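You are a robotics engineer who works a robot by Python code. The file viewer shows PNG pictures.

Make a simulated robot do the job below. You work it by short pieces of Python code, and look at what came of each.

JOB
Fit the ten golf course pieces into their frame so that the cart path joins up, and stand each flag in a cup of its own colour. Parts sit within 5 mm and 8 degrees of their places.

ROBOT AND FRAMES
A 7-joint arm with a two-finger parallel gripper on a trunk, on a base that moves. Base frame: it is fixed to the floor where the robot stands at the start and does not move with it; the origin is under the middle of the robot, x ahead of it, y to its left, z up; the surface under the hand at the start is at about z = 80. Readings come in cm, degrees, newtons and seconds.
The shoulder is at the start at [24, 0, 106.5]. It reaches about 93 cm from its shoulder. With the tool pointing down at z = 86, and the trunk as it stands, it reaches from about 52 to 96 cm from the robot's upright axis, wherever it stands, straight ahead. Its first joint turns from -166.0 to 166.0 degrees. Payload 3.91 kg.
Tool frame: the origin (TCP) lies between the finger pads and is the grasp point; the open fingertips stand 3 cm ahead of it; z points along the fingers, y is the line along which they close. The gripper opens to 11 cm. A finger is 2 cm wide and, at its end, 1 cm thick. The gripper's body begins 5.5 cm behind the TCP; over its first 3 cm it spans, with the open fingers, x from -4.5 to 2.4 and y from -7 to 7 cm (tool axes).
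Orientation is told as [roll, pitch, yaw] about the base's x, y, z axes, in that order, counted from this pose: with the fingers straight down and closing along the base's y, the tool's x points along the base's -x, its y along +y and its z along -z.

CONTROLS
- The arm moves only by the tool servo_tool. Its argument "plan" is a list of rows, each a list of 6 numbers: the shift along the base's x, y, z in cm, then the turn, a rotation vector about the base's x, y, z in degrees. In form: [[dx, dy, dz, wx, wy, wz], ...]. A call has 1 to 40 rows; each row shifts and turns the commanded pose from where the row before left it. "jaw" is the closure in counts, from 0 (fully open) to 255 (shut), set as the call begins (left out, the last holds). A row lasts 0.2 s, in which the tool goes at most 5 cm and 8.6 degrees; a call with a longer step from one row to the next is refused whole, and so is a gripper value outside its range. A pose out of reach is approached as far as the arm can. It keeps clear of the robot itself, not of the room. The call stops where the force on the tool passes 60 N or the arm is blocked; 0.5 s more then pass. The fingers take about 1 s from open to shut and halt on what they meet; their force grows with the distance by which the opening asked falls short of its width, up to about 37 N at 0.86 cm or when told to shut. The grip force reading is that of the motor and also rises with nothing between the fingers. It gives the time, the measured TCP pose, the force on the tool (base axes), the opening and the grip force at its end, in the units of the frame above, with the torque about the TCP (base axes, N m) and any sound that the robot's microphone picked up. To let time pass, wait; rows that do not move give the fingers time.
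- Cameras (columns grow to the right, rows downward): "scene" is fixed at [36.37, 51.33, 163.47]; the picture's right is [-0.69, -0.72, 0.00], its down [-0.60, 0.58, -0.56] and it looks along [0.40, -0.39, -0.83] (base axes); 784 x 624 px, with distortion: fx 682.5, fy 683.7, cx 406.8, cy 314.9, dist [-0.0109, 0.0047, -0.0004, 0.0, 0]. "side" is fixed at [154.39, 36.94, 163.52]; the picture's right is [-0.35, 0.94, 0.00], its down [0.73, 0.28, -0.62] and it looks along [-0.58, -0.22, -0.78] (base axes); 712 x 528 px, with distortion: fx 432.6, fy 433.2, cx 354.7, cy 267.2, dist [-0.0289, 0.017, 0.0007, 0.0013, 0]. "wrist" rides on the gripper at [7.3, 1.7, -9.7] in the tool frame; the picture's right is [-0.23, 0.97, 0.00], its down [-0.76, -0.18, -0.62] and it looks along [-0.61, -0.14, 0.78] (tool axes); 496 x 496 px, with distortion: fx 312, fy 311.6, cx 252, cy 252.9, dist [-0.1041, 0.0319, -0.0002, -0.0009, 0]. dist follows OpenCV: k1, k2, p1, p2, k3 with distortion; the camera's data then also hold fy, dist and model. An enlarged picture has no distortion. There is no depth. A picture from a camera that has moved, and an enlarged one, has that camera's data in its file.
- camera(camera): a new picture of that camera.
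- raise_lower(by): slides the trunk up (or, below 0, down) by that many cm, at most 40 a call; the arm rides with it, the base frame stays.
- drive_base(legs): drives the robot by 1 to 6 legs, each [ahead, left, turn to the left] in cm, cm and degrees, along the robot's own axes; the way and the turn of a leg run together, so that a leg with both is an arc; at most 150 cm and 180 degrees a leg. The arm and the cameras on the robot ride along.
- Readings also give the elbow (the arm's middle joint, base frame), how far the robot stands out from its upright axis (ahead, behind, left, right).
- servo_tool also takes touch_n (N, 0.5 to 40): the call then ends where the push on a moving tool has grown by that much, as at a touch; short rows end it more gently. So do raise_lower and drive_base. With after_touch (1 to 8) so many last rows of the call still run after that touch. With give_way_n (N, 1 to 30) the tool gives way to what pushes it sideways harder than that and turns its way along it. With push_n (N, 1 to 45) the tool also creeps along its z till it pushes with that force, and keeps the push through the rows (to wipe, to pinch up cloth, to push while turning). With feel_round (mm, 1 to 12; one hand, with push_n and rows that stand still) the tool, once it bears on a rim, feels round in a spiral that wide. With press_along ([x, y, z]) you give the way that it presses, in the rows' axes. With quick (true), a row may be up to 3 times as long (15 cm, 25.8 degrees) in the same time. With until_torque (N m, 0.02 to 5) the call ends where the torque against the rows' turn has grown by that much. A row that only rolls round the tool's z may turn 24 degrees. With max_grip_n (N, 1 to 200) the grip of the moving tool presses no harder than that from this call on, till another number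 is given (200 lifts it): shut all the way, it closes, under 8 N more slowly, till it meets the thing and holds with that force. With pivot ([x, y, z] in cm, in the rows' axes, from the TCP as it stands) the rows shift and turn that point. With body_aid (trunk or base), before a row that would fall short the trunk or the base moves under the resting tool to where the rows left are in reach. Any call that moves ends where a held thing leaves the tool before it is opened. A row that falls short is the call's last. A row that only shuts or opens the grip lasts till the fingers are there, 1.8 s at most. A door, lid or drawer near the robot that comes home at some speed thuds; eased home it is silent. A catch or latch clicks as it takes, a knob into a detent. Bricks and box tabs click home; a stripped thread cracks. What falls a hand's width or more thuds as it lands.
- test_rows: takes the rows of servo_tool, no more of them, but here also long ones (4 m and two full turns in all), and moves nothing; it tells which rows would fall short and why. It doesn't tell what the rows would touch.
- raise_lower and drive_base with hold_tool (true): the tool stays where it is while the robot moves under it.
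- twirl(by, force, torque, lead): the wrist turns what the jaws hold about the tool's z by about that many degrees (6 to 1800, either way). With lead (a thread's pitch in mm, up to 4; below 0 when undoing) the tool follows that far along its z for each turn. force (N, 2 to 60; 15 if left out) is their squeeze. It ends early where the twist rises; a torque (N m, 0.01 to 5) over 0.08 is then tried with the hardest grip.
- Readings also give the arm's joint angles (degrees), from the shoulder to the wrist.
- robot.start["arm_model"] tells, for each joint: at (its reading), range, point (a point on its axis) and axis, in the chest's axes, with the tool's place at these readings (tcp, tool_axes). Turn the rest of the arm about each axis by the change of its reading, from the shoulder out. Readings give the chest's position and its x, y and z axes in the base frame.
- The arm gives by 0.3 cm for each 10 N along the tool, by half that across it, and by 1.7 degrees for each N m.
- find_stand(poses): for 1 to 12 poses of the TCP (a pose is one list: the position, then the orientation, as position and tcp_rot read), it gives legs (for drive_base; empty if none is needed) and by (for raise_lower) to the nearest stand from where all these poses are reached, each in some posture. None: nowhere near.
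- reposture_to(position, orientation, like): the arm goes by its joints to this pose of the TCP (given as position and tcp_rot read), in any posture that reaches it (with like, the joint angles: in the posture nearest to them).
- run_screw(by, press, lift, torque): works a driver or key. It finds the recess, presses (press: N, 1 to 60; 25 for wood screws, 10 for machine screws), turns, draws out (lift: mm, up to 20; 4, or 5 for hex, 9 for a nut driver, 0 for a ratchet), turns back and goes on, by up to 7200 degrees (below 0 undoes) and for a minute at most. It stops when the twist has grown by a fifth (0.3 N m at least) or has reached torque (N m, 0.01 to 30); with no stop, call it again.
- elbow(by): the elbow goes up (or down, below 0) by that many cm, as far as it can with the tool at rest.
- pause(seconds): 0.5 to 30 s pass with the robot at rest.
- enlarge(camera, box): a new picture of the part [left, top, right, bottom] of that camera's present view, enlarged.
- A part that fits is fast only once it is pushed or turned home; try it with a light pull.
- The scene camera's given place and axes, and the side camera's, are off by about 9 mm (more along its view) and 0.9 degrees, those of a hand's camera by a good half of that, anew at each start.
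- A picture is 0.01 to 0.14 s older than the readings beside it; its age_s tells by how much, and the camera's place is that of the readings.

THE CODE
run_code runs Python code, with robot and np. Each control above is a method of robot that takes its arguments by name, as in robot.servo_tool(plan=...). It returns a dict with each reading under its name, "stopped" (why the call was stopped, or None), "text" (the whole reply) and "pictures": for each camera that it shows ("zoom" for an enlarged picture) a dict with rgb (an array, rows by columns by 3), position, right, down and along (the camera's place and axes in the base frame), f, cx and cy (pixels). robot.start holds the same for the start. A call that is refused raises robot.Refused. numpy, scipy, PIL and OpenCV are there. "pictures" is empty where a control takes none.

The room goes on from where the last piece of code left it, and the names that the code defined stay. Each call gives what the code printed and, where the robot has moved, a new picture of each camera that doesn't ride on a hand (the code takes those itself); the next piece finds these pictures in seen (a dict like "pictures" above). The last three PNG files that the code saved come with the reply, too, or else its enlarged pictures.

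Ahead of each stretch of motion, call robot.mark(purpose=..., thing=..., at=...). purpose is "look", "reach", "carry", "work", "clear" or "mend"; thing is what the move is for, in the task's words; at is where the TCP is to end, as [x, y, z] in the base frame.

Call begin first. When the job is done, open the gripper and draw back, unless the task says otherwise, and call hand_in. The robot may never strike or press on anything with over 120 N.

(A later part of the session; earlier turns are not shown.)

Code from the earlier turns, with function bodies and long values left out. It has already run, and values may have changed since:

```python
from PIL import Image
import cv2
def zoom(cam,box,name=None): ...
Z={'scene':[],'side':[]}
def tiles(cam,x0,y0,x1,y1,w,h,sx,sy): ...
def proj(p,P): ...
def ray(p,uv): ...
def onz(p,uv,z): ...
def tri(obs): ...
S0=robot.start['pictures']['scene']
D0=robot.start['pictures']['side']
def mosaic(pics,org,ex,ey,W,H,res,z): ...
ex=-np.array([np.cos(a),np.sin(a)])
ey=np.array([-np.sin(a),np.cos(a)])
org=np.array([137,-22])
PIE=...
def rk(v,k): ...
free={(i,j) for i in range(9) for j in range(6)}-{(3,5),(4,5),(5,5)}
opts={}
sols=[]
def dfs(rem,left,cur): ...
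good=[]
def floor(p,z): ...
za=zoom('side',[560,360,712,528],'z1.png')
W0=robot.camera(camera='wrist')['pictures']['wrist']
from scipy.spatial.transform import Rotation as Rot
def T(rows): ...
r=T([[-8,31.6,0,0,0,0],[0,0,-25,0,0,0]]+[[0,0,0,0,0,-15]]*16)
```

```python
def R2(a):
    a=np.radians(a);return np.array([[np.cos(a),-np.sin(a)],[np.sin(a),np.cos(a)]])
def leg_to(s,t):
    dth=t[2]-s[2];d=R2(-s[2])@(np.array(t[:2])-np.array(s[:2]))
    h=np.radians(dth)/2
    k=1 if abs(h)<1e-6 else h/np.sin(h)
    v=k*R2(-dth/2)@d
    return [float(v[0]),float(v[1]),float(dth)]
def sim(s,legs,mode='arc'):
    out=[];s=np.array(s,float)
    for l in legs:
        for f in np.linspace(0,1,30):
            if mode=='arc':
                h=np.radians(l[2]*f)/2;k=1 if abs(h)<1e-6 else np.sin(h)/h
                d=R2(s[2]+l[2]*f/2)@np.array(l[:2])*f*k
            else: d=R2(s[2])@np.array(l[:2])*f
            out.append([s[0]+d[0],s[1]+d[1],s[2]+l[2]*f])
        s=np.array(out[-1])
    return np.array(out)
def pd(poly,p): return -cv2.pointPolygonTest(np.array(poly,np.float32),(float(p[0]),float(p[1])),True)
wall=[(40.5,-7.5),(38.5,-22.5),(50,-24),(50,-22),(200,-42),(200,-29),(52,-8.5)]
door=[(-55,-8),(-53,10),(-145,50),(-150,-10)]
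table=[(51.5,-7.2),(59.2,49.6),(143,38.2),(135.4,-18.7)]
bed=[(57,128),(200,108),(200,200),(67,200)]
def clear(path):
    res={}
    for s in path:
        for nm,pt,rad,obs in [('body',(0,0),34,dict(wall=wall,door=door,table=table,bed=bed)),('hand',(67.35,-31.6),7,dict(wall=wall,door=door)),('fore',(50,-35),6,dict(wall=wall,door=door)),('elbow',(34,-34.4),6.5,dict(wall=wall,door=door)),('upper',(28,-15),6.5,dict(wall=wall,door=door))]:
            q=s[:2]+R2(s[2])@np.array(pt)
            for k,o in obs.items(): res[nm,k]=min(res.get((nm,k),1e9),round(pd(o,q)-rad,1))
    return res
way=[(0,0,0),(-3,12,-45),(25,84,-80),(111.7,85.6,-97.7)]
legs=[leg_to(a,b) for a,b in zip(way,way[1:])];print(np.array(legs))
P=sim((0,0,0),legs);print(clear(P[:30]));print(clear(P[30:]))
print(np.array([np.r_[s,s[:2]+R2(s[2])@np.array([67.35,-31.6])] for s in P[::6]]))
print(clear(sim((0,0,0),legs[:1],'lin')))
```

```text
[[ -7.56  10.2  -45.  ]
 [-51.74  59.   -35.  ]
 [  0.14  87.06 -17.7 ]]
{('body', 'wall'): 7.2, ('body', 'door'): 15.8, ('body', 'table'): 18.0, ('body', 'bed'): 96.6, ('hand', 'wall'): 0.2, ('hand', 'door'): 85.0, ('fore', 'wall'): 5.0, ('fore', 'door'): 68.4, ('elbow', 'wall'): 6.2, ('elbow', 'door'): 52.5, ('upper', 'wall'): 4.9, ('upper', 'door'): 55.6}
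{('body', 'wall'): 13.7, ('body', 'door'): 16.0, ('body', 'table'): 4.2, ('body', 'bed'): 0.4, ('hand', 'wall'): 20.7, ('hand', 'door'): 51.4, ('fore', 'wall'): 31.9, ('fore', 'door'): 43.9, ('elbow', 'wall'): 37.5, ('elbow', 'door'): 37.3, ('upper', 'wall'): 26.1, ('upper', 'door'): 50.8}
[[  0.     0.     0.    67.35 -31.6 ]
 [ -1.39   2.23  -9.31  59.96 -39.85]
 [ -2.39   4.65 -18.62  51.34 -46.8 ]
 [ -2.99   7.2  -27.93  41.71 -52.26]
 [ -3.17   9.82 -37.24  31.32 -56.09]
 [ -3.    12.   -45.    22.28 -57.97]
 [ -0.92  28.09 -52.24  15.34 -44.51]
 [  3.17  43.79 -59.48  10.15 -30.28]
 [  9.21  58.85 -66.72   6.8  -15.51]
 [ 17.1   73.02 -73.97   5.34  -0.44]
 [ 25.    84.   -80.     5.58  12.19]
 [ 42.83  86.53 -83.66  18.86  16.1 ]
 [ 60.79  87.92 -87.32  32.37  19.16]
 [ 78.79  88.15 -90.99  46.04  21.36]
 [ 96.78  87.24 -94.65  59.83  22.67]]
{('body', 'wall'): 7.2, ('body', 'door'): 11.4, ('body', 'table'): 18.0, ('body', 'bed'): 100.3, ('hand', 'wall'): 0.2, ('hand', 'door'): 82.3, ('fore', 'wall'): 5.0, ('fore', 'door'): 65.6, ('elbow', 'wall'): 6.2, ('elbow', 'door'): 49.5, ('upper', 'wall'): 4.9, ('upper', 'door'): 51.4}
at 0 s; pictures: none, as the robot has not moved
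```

```python
robot.mark(purpose='reach',thing='golf course pieces (drive round the wall to their table)',at=[22,-58,105.6])
r=robot.drive_base(legs=[[-7.5,10.2,-45]])
print(r['text'])
W1=robot.camera(camera='wrist')['pictures']['wrist'];Image.fromarray(W1['rgb']).save('w.png')
```

```text
time_s: 2.7
position: [21.92, -58.27, 105.59]
tcp_rot: [0.1, 0.0, -45.1]
contact_force: [1.0, -0.4, 0.4]
wrist_torque: [-0.01, 0.02, 0.02]
finger_gap: 11.01
gripper_force: 0.0
joint angles: [78.9, 97.4, -68.6, 86.8, 96.7, -111.6, 10.6]
elbow: [-3.55, -36.45, 112.44]
trunk travel left (down, up): [-58.0, 10.2]
robot x, y, heading: [-3.15, 11.61, -45.1]
stands out: [71.9, 34.0, 34.0, 40.3]
chest position: [6.69, 1.87, 106.48]
chest axes: [[0.7043, -0.7099, 0.0001], [0.7099, 0.7043, -0.0001], [0.0, 0.0001, 1.0]]
at 3 s; pictures: scene, side, w.png
```

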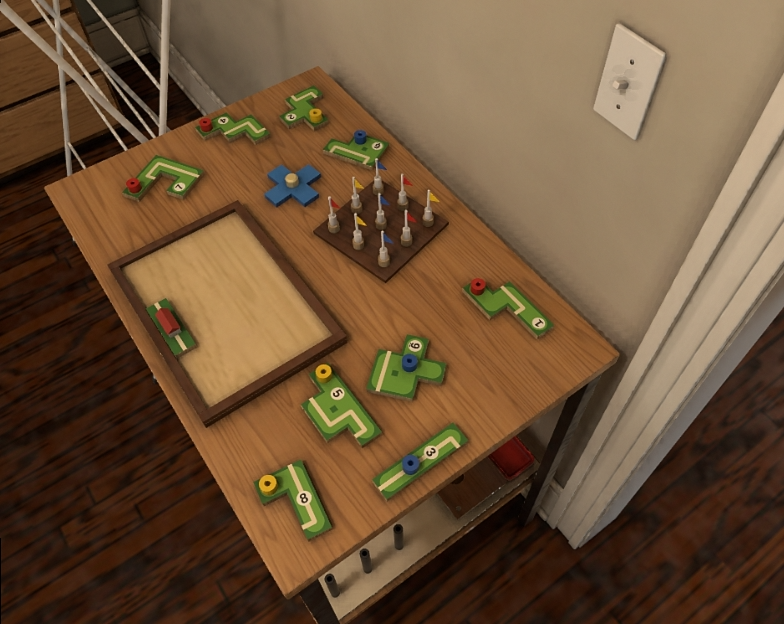

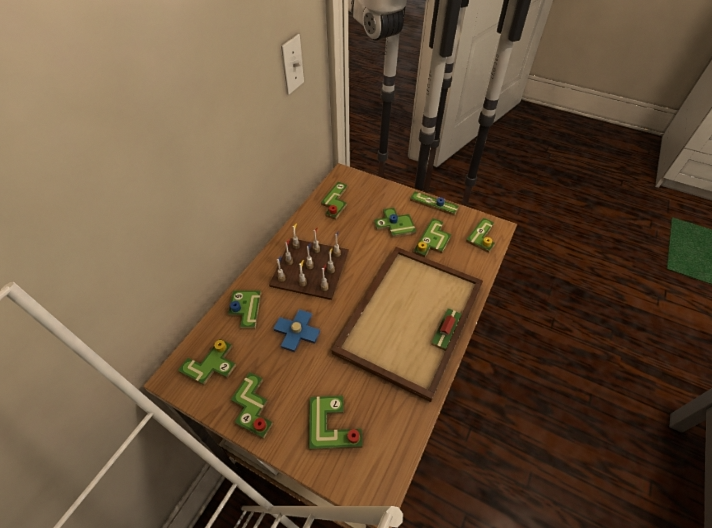

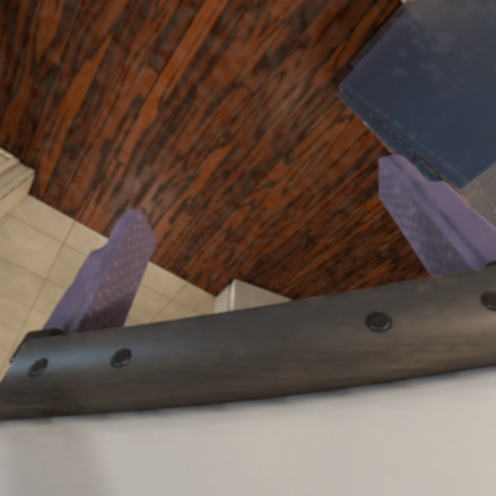

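```python
def uv2w(u,v): return org+u*ex+v*ey
def w2uv(p): 
    d=np.asarray(p)[...,:2]-org;return np.stack([d@ex,d@ey],-1)
for q in [(557,209),(597,226),(672,153),(665,525)]:
    print(q,[w2uv(onz(za,q,z)) for z in (0,10,15,20)])
print(w2uv([59.16,49.63]),w2uv([51.58,-7.2]),w2uv([135.43,-18.7]))
s=(-3.2,11.8,-45.1)
way=[s,(0,62,-78),(30,92,-97.7)]
legs=[leg_to(a,b) for a,b in zip(way,way[1:])];print(np.array(legs))
P=sim(s,legs);print(clear(P),np.hypot(P[:,0]-36.4,P[:,1]-51.3).min())
robot.mark(purpose='reach',thing='golf course pieces (drive round the wall to their table)',at=[-10,29.5,105.6])
r=robot.drive_base(legs=legs)
print(r['text'])
W2=robot.camera(camera='wrist')['pictures']['wrist'];Image.fromarray(W2['rgb']).save('w.png')
```

```text
(557, 209) [array([ 94.09, 139.23]), array([ 87.79, 134.43]), array([ 84.63, 132.03]), array([ 81.48, 129.64])]
(597, 226) [array([ 94.19, 143.58]), array([ 87.87, 138.51]), array([ 84.72, 135.98]), array([ 81.56, 133.45])]
(672, 153) [array([108.34, 151.14]), array([101.16, 145.62]), array([ 97.57, 142.86]), array([ 93.98, 140.09])]
(665, 525) [array([ 63.67, 151.78]), array([ 59.23, 146.22]), array([ 57.01, 143.43]), array([ 54.78, 140.65])]
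[87.05 60.1 ] [86.65  2.77] [2.01 3.05]
[[-43.2   27.1  -32.9 ]
 [-29.    31.26 -19.7 ]]
{('body', 'wall'): 13.8, ('body', 'door'): 15.3, ('body', 'table'): 17.5, ('body', 'bed'): 11.0, ('hand', 'wall'): 31.5, ('hand', 'door'): 30.3, ('fore', 'wall'): 34.5, ('fore', 'door'): 23.4, ('elbow', 'wall'): 37.9, ('elbow', 'door'): 21.2, ('upper', 'wall'): 26.3, ('upper', 'door'): 39.3} 35.0839353134853
time_s: 8.3
position: [-10.34, 28.81, 105.5]
tcp_rot: [-0.1, 0.0, -97.7]
contact_force: [0.5, 0.5, -0.8]
wrist_torque: [0.01, -0.01, 0.02]
finger_gap: 11.01
gripper_force: 0.1
joint angles: [78.9, 97.4, -68.6, 86.8, 96.7, -111.6, 10.6]
elbow: [-8.36, 62.34, 112.35]
trunk travel left (down, up): [-58.0, 10.2]
robot x, y, heading: [30.23, 91.55, -97.6]
stands out: [72.0, 34.0, 34.0, 40.3]
chest position: [28.2, 77.46, 106.62]
chest axes: [[-0.1343, -0.9909, -0.0003], [0.9909, -0.1343, 0.0002], [-0.0002, -0.0003, 1.0]]
at 8 s; pictures: scene, side, w.png
```

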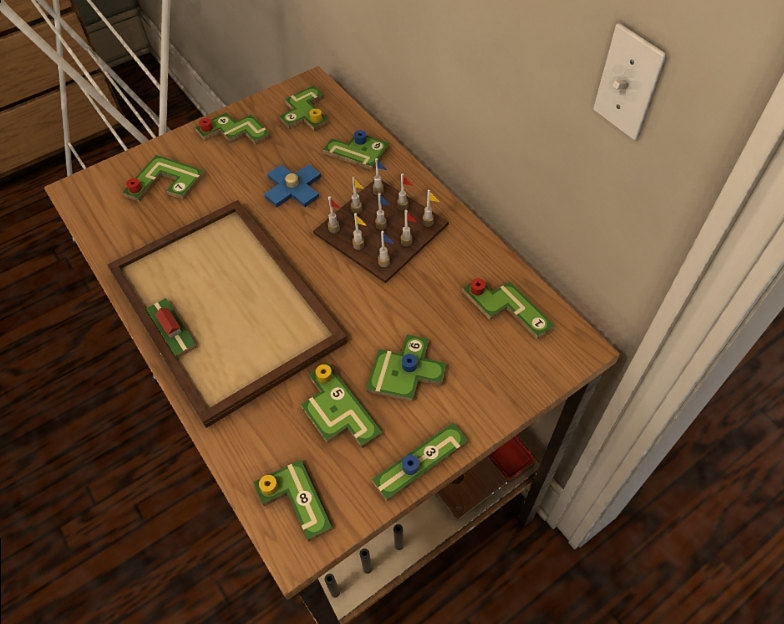

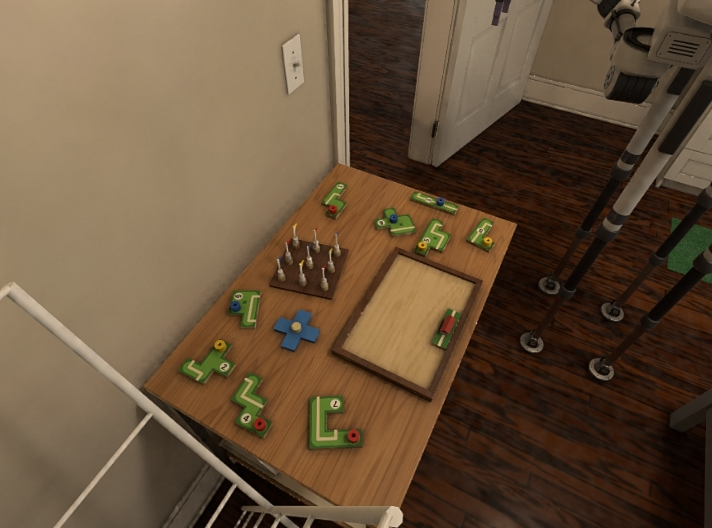

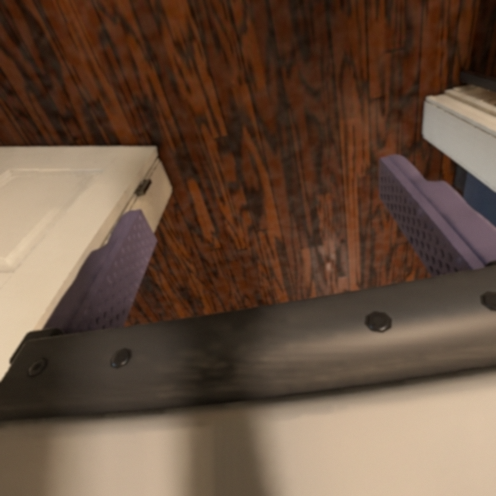

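```python
D=seen['side']
for q in [(548,286),(531,343),(611,311),(601,370)]:
    w=onz(D,q,1.0);print(R2(97.6)@(w[:2]-np.array([30.1,91.4])),w2uv(w))
print(w2uv([30.1,91.4]))
cupuv={1:(1048,207),2:(265,198),3:(1326,612),4:(106,488),5:(1035,645),6:(425,140),7:(222,765),8:(1188,880),9:(1125,472),0:(457,395)}
cur=np.array(r['position']);base=np.array([30.1,91.4])
def reach(stand,pts,z):
    out=[]
    for q in pts:
        d=np.array(q)-np.array(stand)   # u right, v back
        w=base+d[0]*ex+d[1]*ey
        mid=base-62*ey
        rows=[[*(mid-cur[:2]),z-cur[2],0,0,0],[*(w-mid),0,0,0,0]]
        out.append(T([[float(x) for x in a] for a in rows])['text'][:110])
    return out
pts=[np.array(cupuv[n])/16 for n in (1,2,6,3,4)]+[(40.4,51.3),(50.7,51.3)]
for z in (80.5,86):
    for l in reach((40,103),pts,z):print(z,l)
zz=zoom('side',[430,0,712,210],'z1.png')
zz=zoom('scene',[310,150,450,262],'z2.png')
zz=zoom('side',[262,215,382,304],'z3.png')
```

```text
[ 13.83 -15.44] [136.98  83.48]
[13.44 17.94] [103.61  84.1 ]
[-14.23 -14.91] [136.65 111.54]
[-14.81  16.78] [104.97 112.34]
[121.64  97.42]
80.5 every row is in reach
80.5 every row is in reach
80.5 every row is in reach
80.5 every row is in reach
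80.5 every row is in reach
80.5 every row is in reach
80.5 every row is in reach
86 every row is in reach
86 every row is in reach
86 every row is in reach
86 every row is in reach
86 every row is in reach
86 every row is in reach
86 every row is in reach
at 8 s; pictures: scene, side, z1.png, z2.png, z3.png
```

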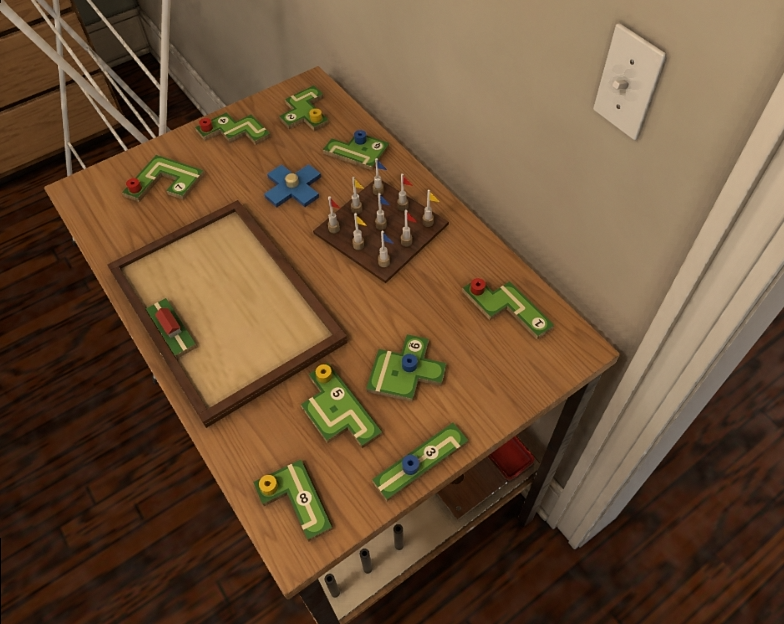

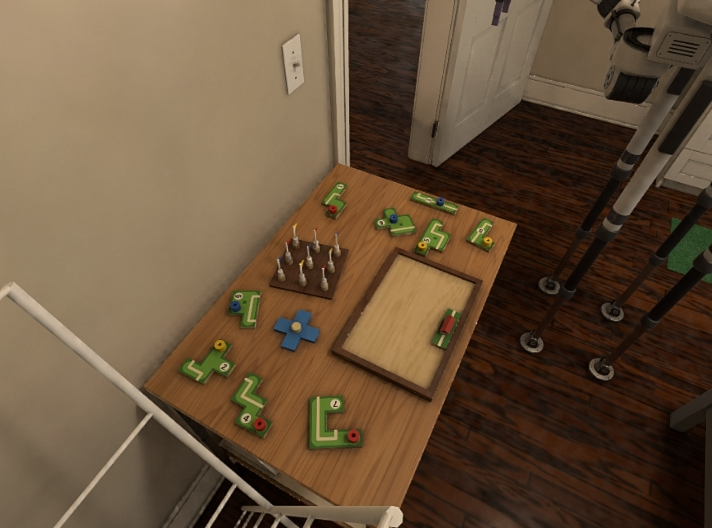

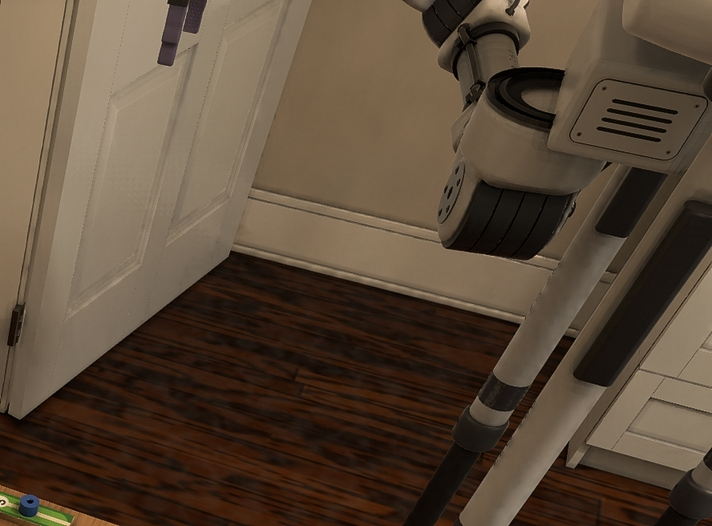

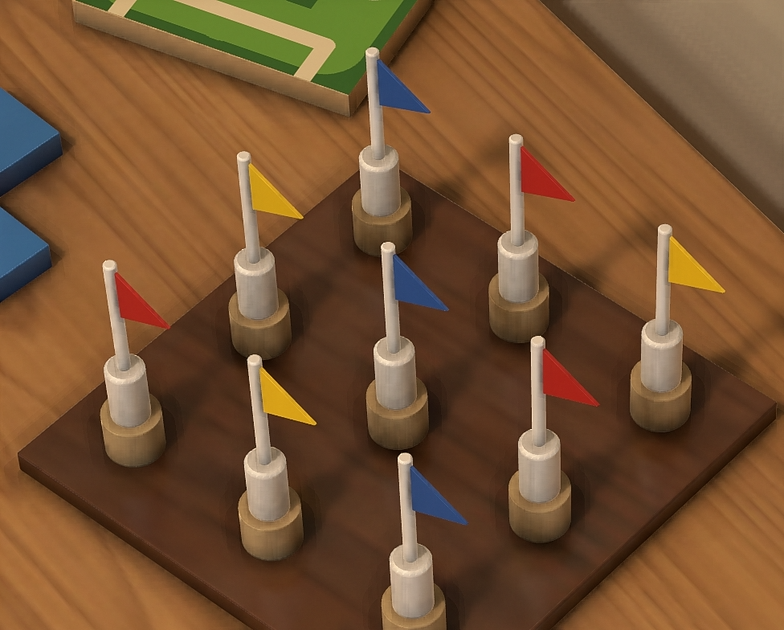

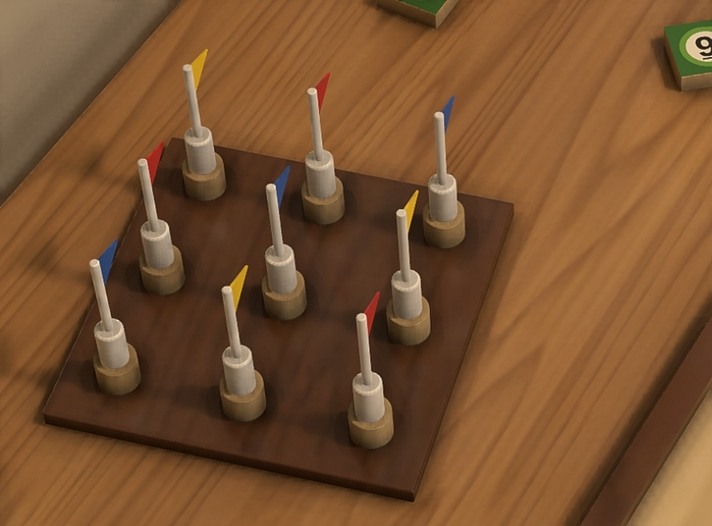

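```python
tgt=uv2w(40,102.9);print(tgt)
leg=leg_to((30.1,91.4,-97.7),(tgt[0],tgt[1],-97.7));print(leg)
h=tgt+R2(-97.7)@np.array([67.35,-31.6])
robot.mark(purpose='reach',thing='golf course pieces (stand before their table)',at=[float(h[0]),float(h[1]),105.6])
r=robot.drive_base(legs=[leg])
print(r['text'])
W3=robot.camera(camera='wrist')['pictures']['wrist'];Image.fromarray(W3['rgb']).save('w.png')
```

```text
[111.71  85.47]
[-5.053656399069992, 81.66946646430631, 0.0]
time_s: 14.9
position: [68.51, 23.16, 105.58]
tcp_rot: [0.0, 0.0, -98.0]
contact_force: [-0.3, 0.3, -0.3]
wrist_torque: [0.03, 0.0, 0.01]
finger_gap: 11.01
gripper_force: 0.0
joint angles: [78.9, 97.4, -68.6, 86.8, 96.7, -111.7, 10.6]
elbow: [70.77, 56.43, 112.37]
trunk travel left (down, up): [-58.0, 10.2]
robot x, y, heading: [109.29, 85.68, -98.0]
stands out: [71.9, 34.0, 34.0, 40.3]
chest position: [107.22, 71.74, 106.57]
chest axes: [[-0.1387, -0.9903, 0.0001], [0.9903, -0.1387, 0.0002], [-0.0002, 0.0001, 1.0]]
at 15 s; pictures: scene, side, w.png
```

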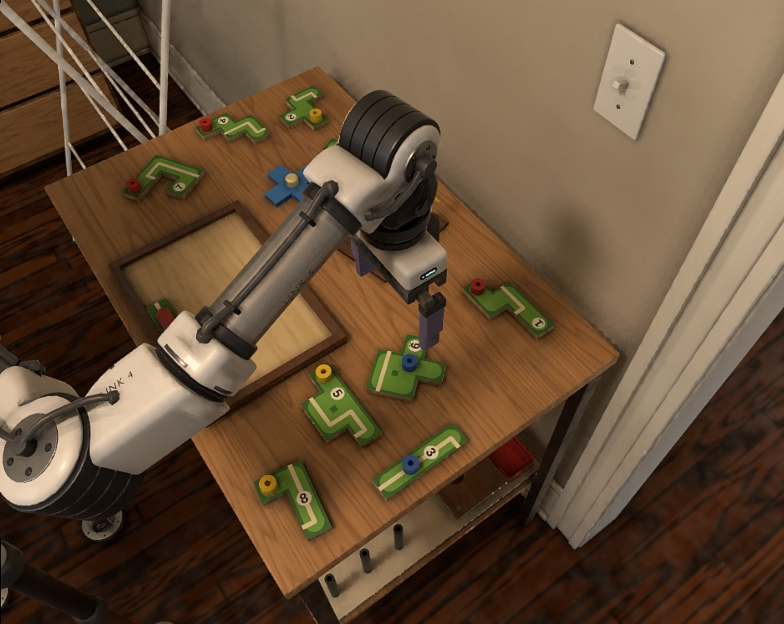

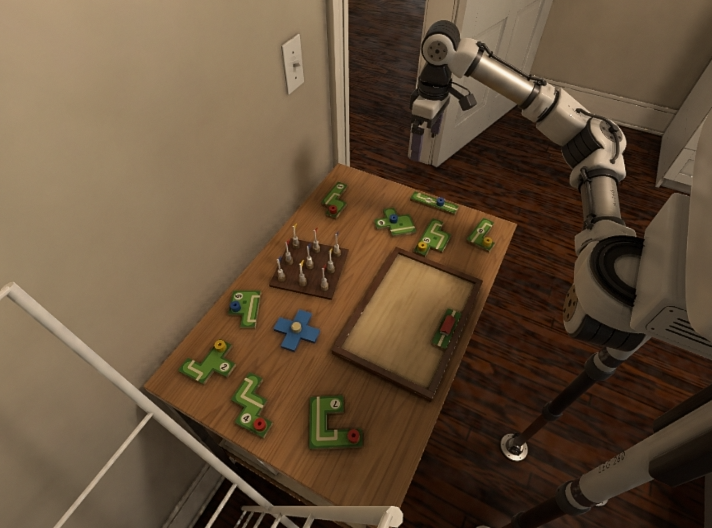

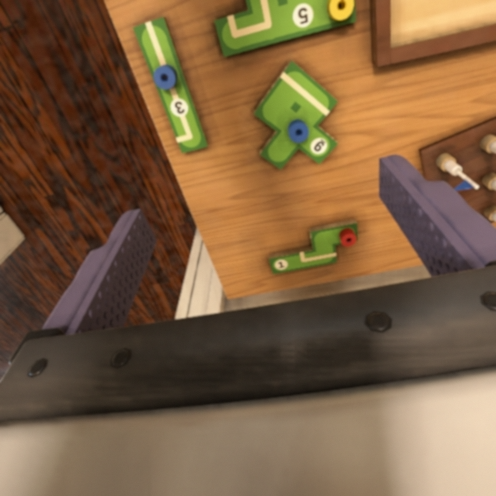

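```python
POSE0=(np.array(r['position']),np.array(r['tcp_rot']))
G0={}
G0['scene']=zoom('scene',[335,240,466,344+12],'z1.png')
G0['side']=zoom('side',[365,80,484,168],'z2.png')
G0['wrist']=zoom('wrist',[0,0,496,496],'z3.png')
print({a:b for a,b in G0['wrist'].items() if a!='rgb'},G0['wrist']['rgb'].shape)
print({a:b for a,b in G0['scene'].items() if a!='rgb'})
```

```text
{'position': array([ 71.26,  30.29, 115.41]), 'right': array([ 0.93, -0.36, -0.  ]), 'down': array([-0.28, -0.73,  0.62]), 'along': array([-0.22, -0.58, -0.78]), 'f': 285.0, 'cx': 251.1, 'cy': 252.7, 'age_s': 0.03} (496, 496, 3)
{'position': array([ 36.37,  51.33, 163.47]), 'right': array([-0.69, -0.72,  0.  ]), 'down': array([-0.6 ,  0.58, -0.56]), 'along': array([ 0.4 , -0.39, -0.83]), 'f': 3712.2, 'cx': 426.3, 'cy': 406.5, 'age_s': 0.076}
at 15 s; pictures: z1.png, z2.png, z3.png
```

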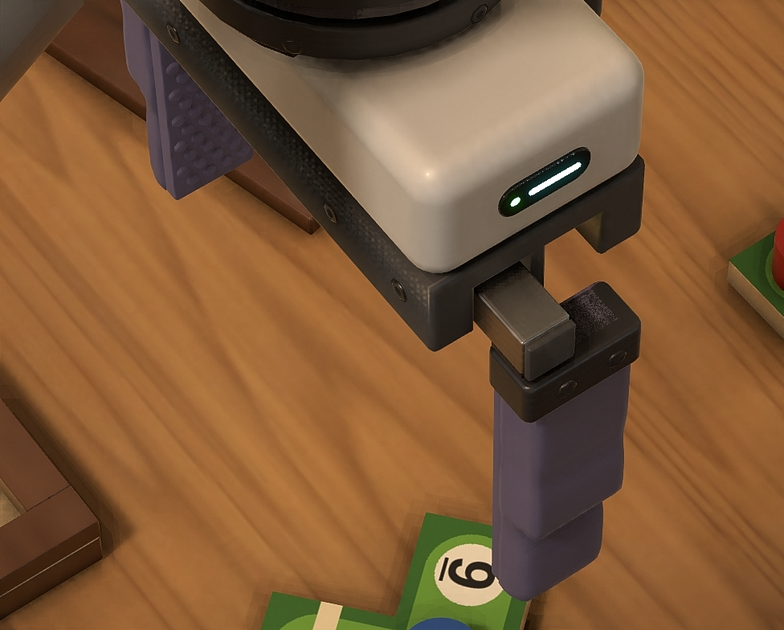

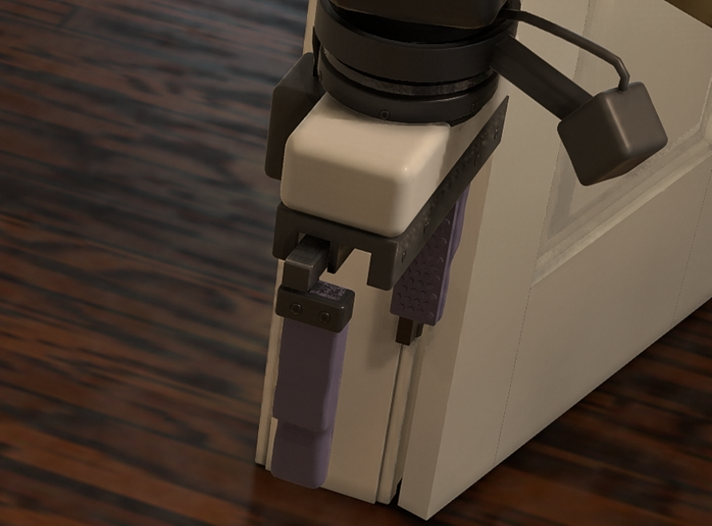

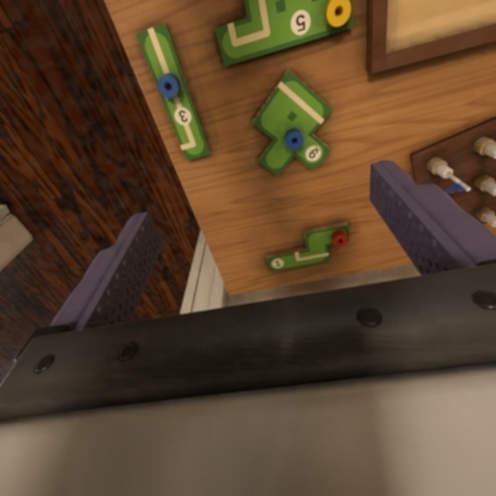

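```python
from scipy.optimize import least_squares
from scipy.ndimage import map_coordinates, gaussian_filter1d
def RT(rot): # tool axes (columns) from tcp_rot
    return Rot.from_euler('xyz',rot,degrees=True).as_matrix()@np.diag([-1.,1,-1])
def corr(p,c,Rt=None):
    q=dict(p);dt=np.asarray(c[:3]);dr=np.radians(c[3:6])
    if Rt is not None: dt=Rt@dt;dr=Rt@dr
    M=Rot.from_rotvec(dr).as_matrix()
    q['position']=p['position']+dt
    for k in('right','down','along'):q[k]=M@p[k]
    if len(c)>6:
        q['f']=p['f']*(1+c[6])
        if 'fy' in p:q['fy']=p['fy']*(1+c[6])
    return q
def outline(n,ts=(-.3,-.15,0,.15,.3)):
    # rows: a,b (cells from cup), normal a,b, kind(0 outline,1 stripe)
    d=PIE[n];cs=set(d['c']);o=[]
    for c in d['c']:
        for e in[(1,0),(-1,0),(0,1),(0,-1)]:
            if (c[0]+e[0],c[1]+e[1]) not in cs:
                for t in ts:
                    if (c,e) in d['ends'] and abs(t)<.2: continue
                    o.append((c[0]-d['cup'][0]+e[0]*.5-e[1]*t,c[1]-d['cup'][1]+e[1]*.5+e[0]*t,e[0],e[1],0))
    segs=list(d['ends'])
    for a,b in zip(d['path'],d['path'][1:]):
        e=(b[0]-a[0],b[1]-a[1]);segs+=[(a,e),(b,(-e[0],-e[1]))]
    for c,e in segs:
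        for t in(.2,.3,.4):
            if t<.39 and(c==d['num'] or c==d['cup']):continue
            if c==d['cup']:continue
            for s in(1,-1):
                o.append((c[0]-d['cup'][0]+e[0]*t,c[1]-d['cup'][1]+e[1]*t,-e[1]*s,e[0]*s,1))
    return np.array(o,float)
PIE['club']=dict(c=[(0,0),(1,0),(2,0)],cup=(1,0),col='none',ends=[((0,0),(-1,0)),((2,0),(1,0))],path=[],num=None)
OUT={n:outline(n) for n in PIE}
GEO=dict(p=3.44,g=0.12,w=0.6,zt=77.0,rc=1.15,hc=1.7,th=1.0,rk=1.1,hk=1.8)
def paxes(phi):
    a=np.radians(phi);return np.array([np.cos(a),np.sin(a),0]),np.array([np.sin(a),-np.cos(a),0])
def piece_pts(n,pose,G,tilt=None):
    o=OUT[n];ea,eb=paxes(pose[3])
    if tilt is not None:
        M=Rot.from_rotvec(np.radians([tilt[0],tilt[1],0])).as_matrix();ea=M@ea;eb=M@eb
    off=np.where(o[:,4]==0,-G['g']/2,G['w']/2)
    ab=o[:,:2]*G['p']+o[:,2:4]*off[:,None]
    P=np.asarray(pose[:3])+ab[:,:1]*ea+ab[:,1:]*eb
    N=o[:,2:3]*ea+o[:,3:4]*eb
    return P,N
def feat(p,kind):
    key='F'+kind
    if key not in p:
        im=p['rgb'].astype(np.float32);R_,G_,B_=im[...,0],im[...,1],im[...,2]
        p[key]={'green':G_-R_,'pond':B_-R_,'stripe':R_*.5+B_*.5,'lum':(R_+G_+B_)/3,'red':R_-G_,'blue':B_-G_,'yellow':R_-.5*G_-.3*B_,'B':B_}[kind]
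    return p[key]
def find_edges(p,pc,P,N,kind,rng,sign=1,minamp=12,up=(0,0,1)):
    # feature falls along +N ; returns found px, px normal, ok, scale(cm/px)
    F=feat(p,kind);h,w=F.shape
    q=proj(pc,P);Tn=np.cross(np.asarray(up,float),N)
    t=proj(pc,P+.05*Tn)-q;t/=np.linalg.norm(t,axis=1)[:,None]+1e-12
    nn=np.stack([-t[:,1],t[:,0]],1);dn=proj(pc,P+.05*N)-q;nn*=np.sign((nn*dn).sum(1))[:,None]
    sc=((P-pc['position'])@pc['along'])/pc['f']
    Rp=max(3.,rng/np.median(np.abs(sc)));s=np.arange(-Rp-3,Rp+3.01,.25)
    prof=0
    for k in(-2,-1,0,1,2):
        X=q[:,None,:]+s[None,:,None]*nn[:,None,:]+k*t[:,None,:]
        prof=prof+map_coordinates(F,[X[...,1],X[...,0]],order=1,mode='nearest')/5
    gr=-sign*gaussian_filter1d(prof,4,axis=1,order=1)*4
    g2=gr[:,12:-12];i=g2.argmax(1)+12;ar=np.arange(len(P))
    a,b,c=gr[ar,i-1],gr[ar,i],gr[ar,i+1];den=a-2*b+c;dd=np.where(np.abs(den)>1e-9,.5*(a-c)/np.where(np.abs(den)>1e-9,den,1),0)
    amp=sign*(prof[ar,i-10]-prof[ar,i+10])
    m=Rp+5
    ok=(amp>minamp)&(i>12)&(i<len(s)-13)&(q[:,0]>m)&(q[:,0]<w-m)&(q[:,1]>m)&(q[:,1]<h-m)&(sc>0)
    return q+(s[i]+np.clip(dd,-1,1)*.25)[:,None]*nn,nn,ok,sc
def hid(pc,P,c,r,h):
    d=pc['position']-P;d=d/d[:,2:3]
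    m=np.zeros(len(P),bool)
    for z in np.linspace(0,h,8):
        X=P+d*(c[2]+z-P[:,2:3]);m|=(np.hypot(X[:,0]-c[0],X[:,1]-c[1])<r)&(c[2]+z>=P[:,2]-.05)
    return m
def piece_obs(n,pose,G,p,pc,rng,tilt=None):
    P,N=piece_pts(n,pose,G,tilt);o=OUT[n]
    q,nn,ok,sc=find_edges(p,pc,P,N,'pond' if n==0 else 'green',rng)
    if (o[:,4]==1).any():
        q2,nn2,ok2,_=find_edges(p,pc,P,N,'stripe',min(rng,.3),minamp=25);k=o[:,4]==1
        q[k]=q2[k];ok[k]=ok2[k]
    if n!='club': ok&=~hid(pc,P,pose,G['rc']+.3,G['hc']+.2)
    else:
        ea,eb=paxes(pose[3])
        for t in(-2,-1,0,1,2): ok&=~hid(pc,P,np.array(pose[:3])+ea*t,1.3,2.6)
    return q,nn,ok,sc
def best_tile(tl,P):
    sc=[]
    for p in tl:
        q=proj(p,P);h,w=p['rgb'].shape[:2];sc.append(np.minimum(np.minimum(q[:,0],w-q[:,0]),np.minimum(q[:,1],h-q[:,1])))
    return np.array(sc)
# initial poses from the scene mosaic
init={1:((1045,202),0),2:((260,193),-1.5),3:((1323,612),-.5),4:((102,480),-2),5:((1030,643),0),6:((418,135),-28),7:((215,757),59.7),8:((1185,878),8.5),9:((1121,468),49.5),0:((453,390),-10),'club':((691,873),0)}
PP={n:np.r_[uv2w(*(np.array(a)/16)),77.,172-t] for n,(a,t) in init.items()}
def fit_single(n,pose,pics,G,rngs=(.45,.25,.12),free=(0,1,3)):
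    pose=np.array(pose,float);free=list(free)
    for rng in rngs:
        ob=[(pc,)+piece_obs(n,pose,G,p,pc,rng) for p,pc in pics]
        def res(x):
            ps=pose.copy();ps[free]=x;P,_=piece_pts(n,ps,G)
            return np.concatenate([(((proj(pc,P)-q)*nn).sum(1)*sc)[ok] for pc,q,nn,ok,sc in ob])
        s=least_squares(res,pose[free],loss='cauchy',f_scale=rng/5);pose[free]=s.x
    return pose,len(s.fun),np.median(np.abs(s.fun))
P1={};P2={}
for n in PP:
    P0,_=piece_pts(n,PP[n],GEO)
    tl=[p for p,m in zip(Z['scene'],best_tile(Z['scene'],P0)) if (m>20).any()]
    P1[n],k,e=fit_single(n,PP[n],[(p,p) for p in tl],GEO)
    sh=np.r_[ex*7/16+ey*(14-10*w2uv(P1[n])[0]/85)/16,0,0]
    if n=='club': sh=np.r_[ex*39/16+ey*9/16,0,0]
    tl=[p for p,m in zip(Z['side'],best_tile(Z['side'],P0)) if (m>20).any()]
    P2[n],k2,e2=fit_single(n,P1[n]+sh,[(p,p) for p in tl],GEO)
    print(n,P1[n],k,round(e,3),P2[n],k2,round(e2,3))
```

```text
1 [ 74.17  -0.5   77.   172.57] 91 0.017 [ 73.76   0.08  77.   172.87] 120 0.006
2 [122.66  -7.97  77.   174.29] 129 0.01 [122.25  -7.04  77.   174.66] 111 0.008
3 [ 60.54  27.34  77.   172.8 ] 129 0.009 [ 59.94  27.7   77.   173.32] 100 0.006
4 [134.9    8.51  77.   174.29] 92 0.01 [134.48   9.46  77.   174.4 ] 231 0.012
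5 [ 78.98  26.77  77.   172.34] 161 0.01 [ 78.35  27.29  77.   172.94] 315 0.008
6 [112.34 -10.01  77.   200.22] 103 0.01 [111.9   -9.17  77.   200.48] 251 0.008
7 [130.55  26.51  77.   112.88] 315 0.011 [130.06  27.46  77.   113.16] 145 0.021
8 [ 71.35  42.54  77.   163.42] 162 0.004 [ 70.6   42.98  77.   163.92] 122 0.008
9 [ 71.76  16.68  77.   122.26] 151 0.008 [ 71.21  17.15  77.   122.77] 123 0.006
0 [112.4    5.94  77.   181.39] 136 0.006 [111.97   6.74  77.   181.64] 80 0.008
club [101.8   37.97  77.   171.85] 65 0.018 [ 99.4   38.91  77.   172.81] 99 0.02
at 15 s; pictures: none, as the robot has not moved
```

```python
FR=dict(x=0,y=0,phi=172.6,wi=15.6,hi=10.45,zf=76.6,zt=77.8,b=1.5)
c=np.r_[uv2w(712/16,740/16)];FR['x'],FR['y']=c
def frame_pts(F):
    ea,eb=paxes(F['phi']);P=[];N=[];K=[]
    for e,hl,hn in[((1,0),F['hi'],F['wi']),((-1,0),F['hi'],F['wi']),((0,1),F['wi'],F['hi']),((0,-1),F['wi'],F['hi'])]:
        n=e[0]*ea+e[1]*eb;t=-e[1]*ea+e[0]*eb
        for s in np.linspace(-.85,.85,24):
            for k,z in((0,F['zf']),(1,F['zt'])):
                P.append(np.array([F['x'],F['y'],z])+n*hn+t*s*hl);N.append(n);K.append((k,e[1]==1 and abs(s)<.55))
    return np.array(P),np.array(N),np.array(K)
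def frame_obs(F,p,pc,rng):
    P,N,K=frame_pts(F);q,nn,ok,sc=find_edges(p,pc,P,N,'lum',rng,minamp=20)
    d=pc['position']-P;d/=np.linalg.norm(d,axis=1)[:,None];fac=(d*N).sum(1)
    ok&=np.where(K[:,0]==0,fac<-.05,fac>0.02)&(K[:,1]==0)
    return q,nn,ok,sc
ANG=np.radians(np.arange(0,360,10.));CN=np.stack([np.cos(ANG),np.sin(ANG),0*ANG],1)
def cup_pts(pose,G):
    c=np.asarray(pose[:3],float)
    return np.r_[c+CN*G['rc']+[0,0,G['hc']],c+CN*G['rc']],np.r_[CN,CN]
def cup_obs(n,pose,G,p,pc,rng):
    P,N=cup_pts(pose,G);q,nn,ok,sc=find_edges(p,pc,P,N,PIE[n]['col'],rng,minamp=15)
    d=pc['position']-P;d[:,2]=0;d/=np.linalg.norm(d,axis=1)[:,None];fac=(d*N).sum(1)
    ok&=np.r_[fac[:36]<-.1,fac[36:]>.1]
    return q,nn,ok,sc
Rt0=RT(POSE0[1])
FING=[('scene',G0['scene'],POSE0[0]+Rt0@[0,5.5,3],(213.5,177)),('scene',G0['scene'],POSE0[0]+Rt0@[0,-6.45,2.95],(561,577)),
      ('side',G0['side'],POSE0[0]+Rt0@[0,6.45,2.95],(297,481)),('side',G0['side'],POSE0[0]+Rt0@[0,-5.5,3],(414.5,319))]
CAM={'scene':np.zeros(6),'side':np.zeros(6)}
names=[1,2,3,4,5,6,7,8,9,0,'club'];gk=['p','g','w','zt','rc','hc'];fk=['x','y','phi','wi','hi','zf','zt']
PP={n:(P1[n]+P2[n])/2 for n in names};PP['club'][2]=77.6
def pack(): return np.r_[CAM['scene'],CAM['side'],[GEO[k] for k in gk],[FR[k] for k in fk],np.concatenate([PP[n][[0,1,3]] for n in names]),PP['club'][2]]
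def unpack(x):
    C={'scene':x[:6],'side':x[6:12]};G=dict(GEO);G.update(zip(gk,x[12:18]));F=dict(FR);F.update(zip(fk,x[18:25]))
    Q={n:np.array([x[25+3*i],x[26+3*i],G['zt'] if n!='club' else x[58],x[27+3*i]]) for i,n in enumerate(names)}
    return C,G,F,Q
def pick_tiles(cam,P):
    m=best_tile([corr(p,CAM[cam]) for p in Z[cam]],P);b=m.argmax(0)
    return [(Z[cam][i],b==i) for i in set(b)]
def gather(rng,first=False,cups=True,frame=True):
    ob=[]
    for cam,PS in(('scene',P1),('side',P2)):
        for n in names:
            ps=PS[n] if first else PP[n]
            for p,m in pick_tiles(cam,piece_pts(n,ps,GEO)[0]):
                q,nn,ok,sc=piece_obs(n,ps,GEO,p,corr(p,CAM[cam]),rng);ob.append((cam,p,('p',n),q,nn,ok&m,sc))
            if cups and n not in(0,'club'):
                for p,m in pick_tiles(cam,cup_pts(ps,GEO)[0]):
                    q,nn,ok,sc=cup_obs(n,ps,GEO,p,corr(p,CAM[cam]),rng*1.5);ob.append((cam,p,('c',n),q,nn,ok&m,sc))
        if frame:
            for p,m in pick_tiles(cam,frame_pts(FR)[0]):
                q,nn,ok,sc=frame_obs(FR,p,corr(p,CAM[cam]),rng*2.5);ob.append((cam,p,('f',0),q,nn,ok&m,sc))
    return [o for o in ob if o[5].any()]
def bres(x,ob,parts=False):
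    C,G,F,Q=unpack(x);M={};out=[];pcs={}
    for cam,p,key,q,nn,ok,sc in ob:
        if key not in M: M[key]=piece_pts(key[1],Q[key[1]],G)[0] if key[0]=='p' else cup_pts(Q[key[1]],G)[0] if key[0]=='c' else frame_pts(F)[0]
        if id(p) not in pcs: pcs[id(p)]=corr(p,C[cam])
        out.append(((proj(pcs[id(p)],M[key][ok])-q[ok])*nn[ok]).sum(1)*sc[ok]/.03)
    if parts: return out
    for cam,p,X,uv in FING:
        pc=corr(p,C[cam]);out.append((proj(pc,X)-uv)*((X-pc['position'])@pc['along'])/pc['f']/.15)
    out.append(x[:12]/np.array([.6,.6,.6,.55,.55,.55]*2))
    return np.concatenate(out)
def rho(nrob):
    def f(z):
        r=np.empty((3,len(z)));t=1+z;r[0]=np.log1p(z);r[1]=1/t;r[2]=-1/t**2
        r[0,nrob:]=z[nrob:];r[1,nrob:]=1;r[2,nrob:]=0;return r
    return f
import time;t0=time.time()
for it,(rng,first,cups,frame) in enumerate([(.15,True,False,False),(.25,False,True,True),(.15,False,True,True),(.1,False,True,True)]):
    ob=gather(rng,first,cups,frame);x0=pack();nrob=sum(o[5].sum() for o in ob)
    s=least_squares(lambda x:np.r_[bres(x,ob),(x-x0)*.2],x0,loss='linear' if first else rho(nrob),max_nfev=15)
    CAM,GEO,FR,PP=unpack(s.x)
    print(it,nrob,np.median(np.abs(s.fun[:nrob]))*.03,time.time()-t0,s.fun[nrob:nrob+8]*.15)
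print(CAM);print({k:round(v,3) for k,v in GEO.items()});print({k:round(v,3) for k,v in FR.items()})
for n in names:print(n,PP[n],w2uv(PP[n]))
```

```text
0 1639 0.006910337545878156 1.1606943607330322 [-0.03  0.07 -0.08 -0.   -0.02 -0.06 -0.05 -0.06]
1 2316 0.006755515967617745 4.515054702758789 [-0.05  0.08 -0.1   0.01 -0.01 -0.03 -0.04 -0.03]
2 2368 0.005269449746638128 7.709414005279541 [-0.03  0.06 -0.08  0.   -0.03 -0.06 -0.06 -0.05]
3 2357 0.0052623190299131 9.296976804733276 [-0.03  0.07 -0.08  0.   -0.03 -0.06 -0.06 -0.05]
{'scene': array([ 0.3 , -0.06,  0.56,  0.43, -0.16,  0.24]), 'side': array([-0.41,  0.09,  0.03, -0.05,  0.25, -0.34])}
{'p': np.float64(3.385), 'g': np.float64(0.104), 'w': np.float64(0.601), 'zt': np.float64(78.939), 'rc': np.float64(1.086), 'hc': np.float64(1.477), 'th': 1.0, 'rk': 1.1, 'hk': 1.8}
{'x': np.float64(99.577), 'y': np.float64(30.573), 'phi': np.float64(172.28), 'wi': np.float64(15.236), 'hi': np.float64(9.987), 'zf': np.float64(79.148), 'zt': np.float64(77.076), 'b': 1.5}
1 [ 74.2    1.24  78.94 172.6 ] [65.42 14.27]
2 [121.85  -5.93  78.94 174.29] [17.24 13.8 ]
3 [ 60.76  28.44  78.94 172.89] [82.52 39.34]
4 [133.96  10.19  78.94 174.21] [ 7.49 31.46]
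5 [ 78.91  27.92  78.94 172.58] [64.47 41.35]
6 [111.7   -7.99  78.94 200.18] [27.01 10.35]
7 [129.73  27.87  78.94 112.86] [14.13 48.37]
8 [ 71.38  43.41  78.94 163.67] [74.09 55.64]
9 [ 71.81  18.02  78.94 122.45] [70.13 30.56]
0 [111.84   7.62  78.94 181.33] [29.03 25.83]
club [100.56  39.2   80.14 172.24] [44.6  55.53]
at 15 s; pictures: none, as the robot has not moved
```

```python
def crop(cam,X,half=7,name=None,tl=None):
    tl=tl or Z[cam];m=best_tile([corr(p,CAM[cam]) for p in tl],np.array([X]));p=tl[m[:,0].argmax()]
    return p
pa=crop('scene',PP['club'][:3]);pb=crop('side',PP['club'][:3]);pcn=crop('scene',np.r_[uv2w(60,36),80])
Image.fromarray(pa['rgb']).save('z1.png');Image.fromarray(pb['rgb']).save('z2.png');Image.fromarray(pcn['rgb']).save('z3.png')
```

```text
at 15 s; pictures: z1.png, z2.png, z3.png
```

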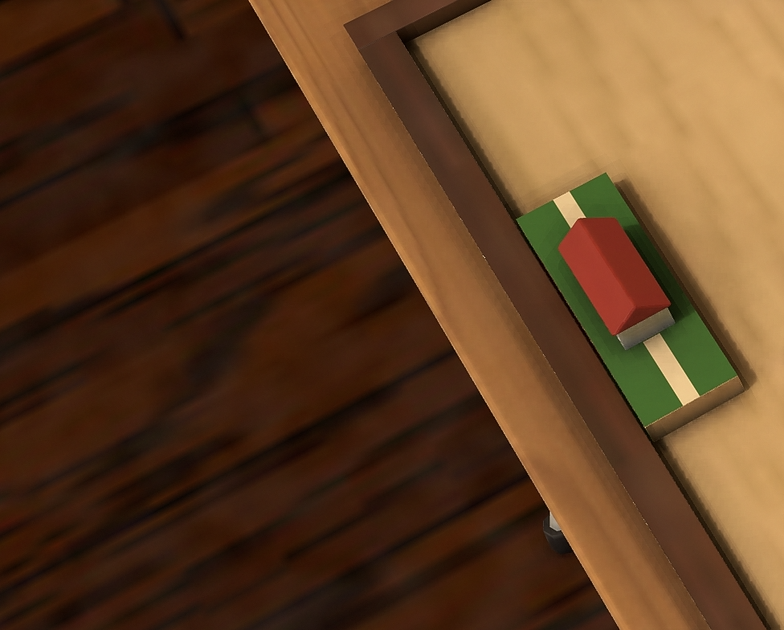

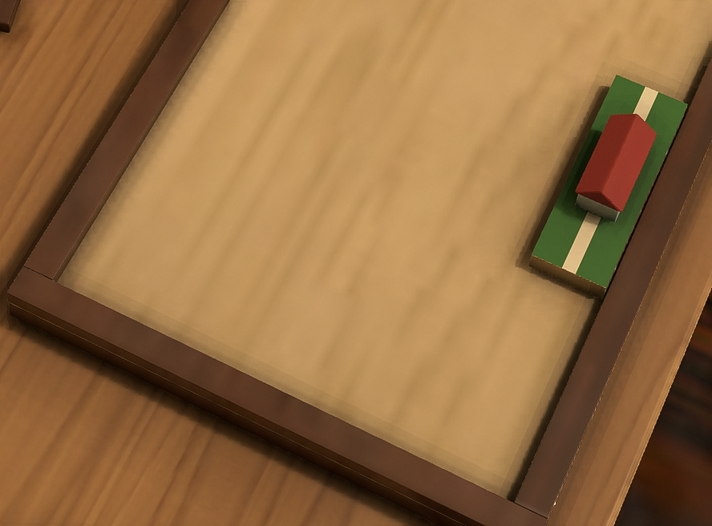

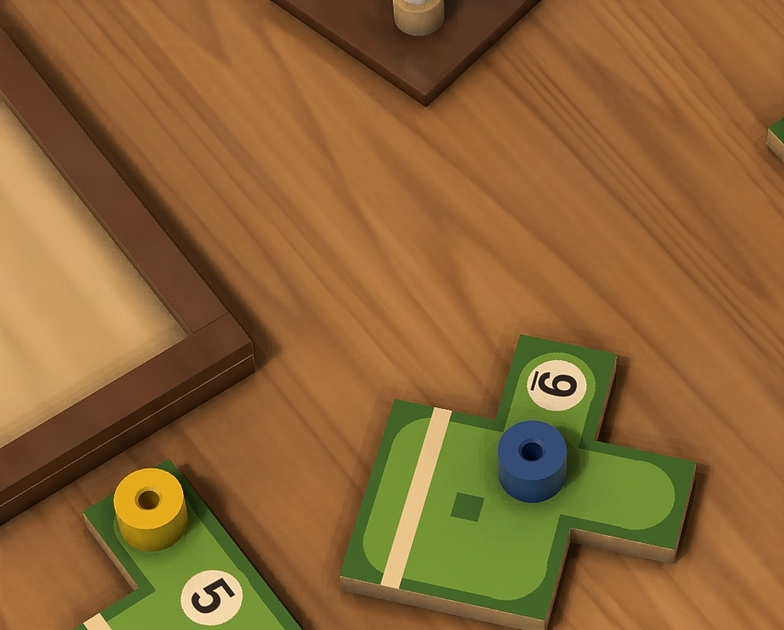

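```python
def frame_pts(F):
    ea,eb=paxes(F['phi']);P=[];N=[];K=[]
    for e,hl,hn in[((1,0),F['hi'],F['wi']),((-1,0),F['hi'],F['wi']),((0,1),F['wi'],F['hi']),((0,-1),F['wi'],F['hi'])]:
        n=e[0]*ea+e[1]*eb;t=-e[1]*ea+e[0]*eb
        for s in np.linspace(-.85,.85,24):
            for k,z,dn in((0,F['zf'],0),(1,F['zt'],0),(2,F['zt'],F['b'])):
                P.append(np.array([F['x'],F['y'],z])+n*(hn+dn)+t*s*hl);N.append(n);K.append((k,e[1]==1 and abs(s)<.55))
    return np.array(P),np.array(N),np.array(K)
def frame_obs(F,p,pc,rng):
    P,N,K=frame_pts(F);q,nn,ok,sc=find_edges(p,pc,P,N,'lum',rng,minamp=15)
    q2,_,ok2,_=find_edges(p,pc,P,N,'lum',rng,minamp=8,sign=-1);k=K[:,0]==2;q[k]=q2[k];ok[k]=ok2[k]
    d=pc['position']-P;d/=np.linalg.norm(d,axis=1)[:,None];fac=(d*N).sum(1)
    ok&=np.where(K[:,0]==0,fac<-.05,np.where(K[:,0]==1,fac>0.0,fac<-.05))&(K[:,1]==0)
    return q,nn,ok,sc
ea,eb=paxes(172.25);c=PP['club'][:3]-2.5*GEO['p']*eb
FR.update(x=c[0],y=c[1],phi=172.25,wi=4.5*GEO['p']+.05,hi=3*GEO['p']+.05,zf=79.14,zt=80.14,b=1.5)
fk2=fk+['b']
for rng in(.3,.15,.1):
    ob=[]
    for cam in CAM:
        for p,m in pick_tiles(cam,frame_pts(FR)[0]):
            pc=corr(p,CAM[cam]);q,nn,ok,sc=frame_obs(FR,p,pc,rng);ob.append((pc,q,nn,ok&m,sc))
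    def res(x):
        F=dict(zip(fk2,x));P=frame_pts(F)[0]
        return np.concatenate([(((proj(pc,P)-q)*nn).sum(1)*sc)[ok] for pc,q,nn,ok,sc in ob])
    s=least_squares(res,[FR[k] for k in fk2],loss='cauchy',f_scale=.03);FR.update(zip(fk2,s.x))
    print(len(s.fun),np.median(np.abs(s.fun)),{k:round(float(v),3) for k,v in FR.items()})
print('from club',c)
def ct(cam,X):
    p=crop(cam,X);return p,corr(p,CAM[cam])
# views of flags
pf1=Z['scene'];c=np.r_[uv2w(46,18),83]
A,Ac=ct('scene',c);B,Bc=ct('side',c)
Image.fromarray(cv2.resize(A['rgb'],None,fx=2,fy=2,interpolation=cv2.INTER_CUBIC)).save('z1.png');Image.fromarray(cv2.resize(B['rgb'],None,fx=2,fy=2,interpolation=cv2.INTER_CUBIC)).save('z2.png')
```

```text
205 0.005903627595670014 {'x': 99.424, 'y': 30.756, 'phi': 172.267, 'wi': 15.181, 'hi': 10.12, 'zf': 79.256, 'zt': 79.674, 'b': 1.687}
211 0.005612662176955479 {'x': 99.424, 'y': 30.755, 'phi': 172.268, 'wi': 15.181, 'hi': 10.119, 'zf': 79.256, 'zt': 79.675, 'b': 1.685}
210 0.0057089624682511424 {'x': 99.424, 'y': 30.756, 'phi': 172.266, 'wi': 15.181, 'hi': 10.119, 'zf': 79.256, 'zt': 79.675, 'b': 1.686}
from club [99.42 30.81 80.14]
at 15 s; pictures: z1.png, z2.png
```

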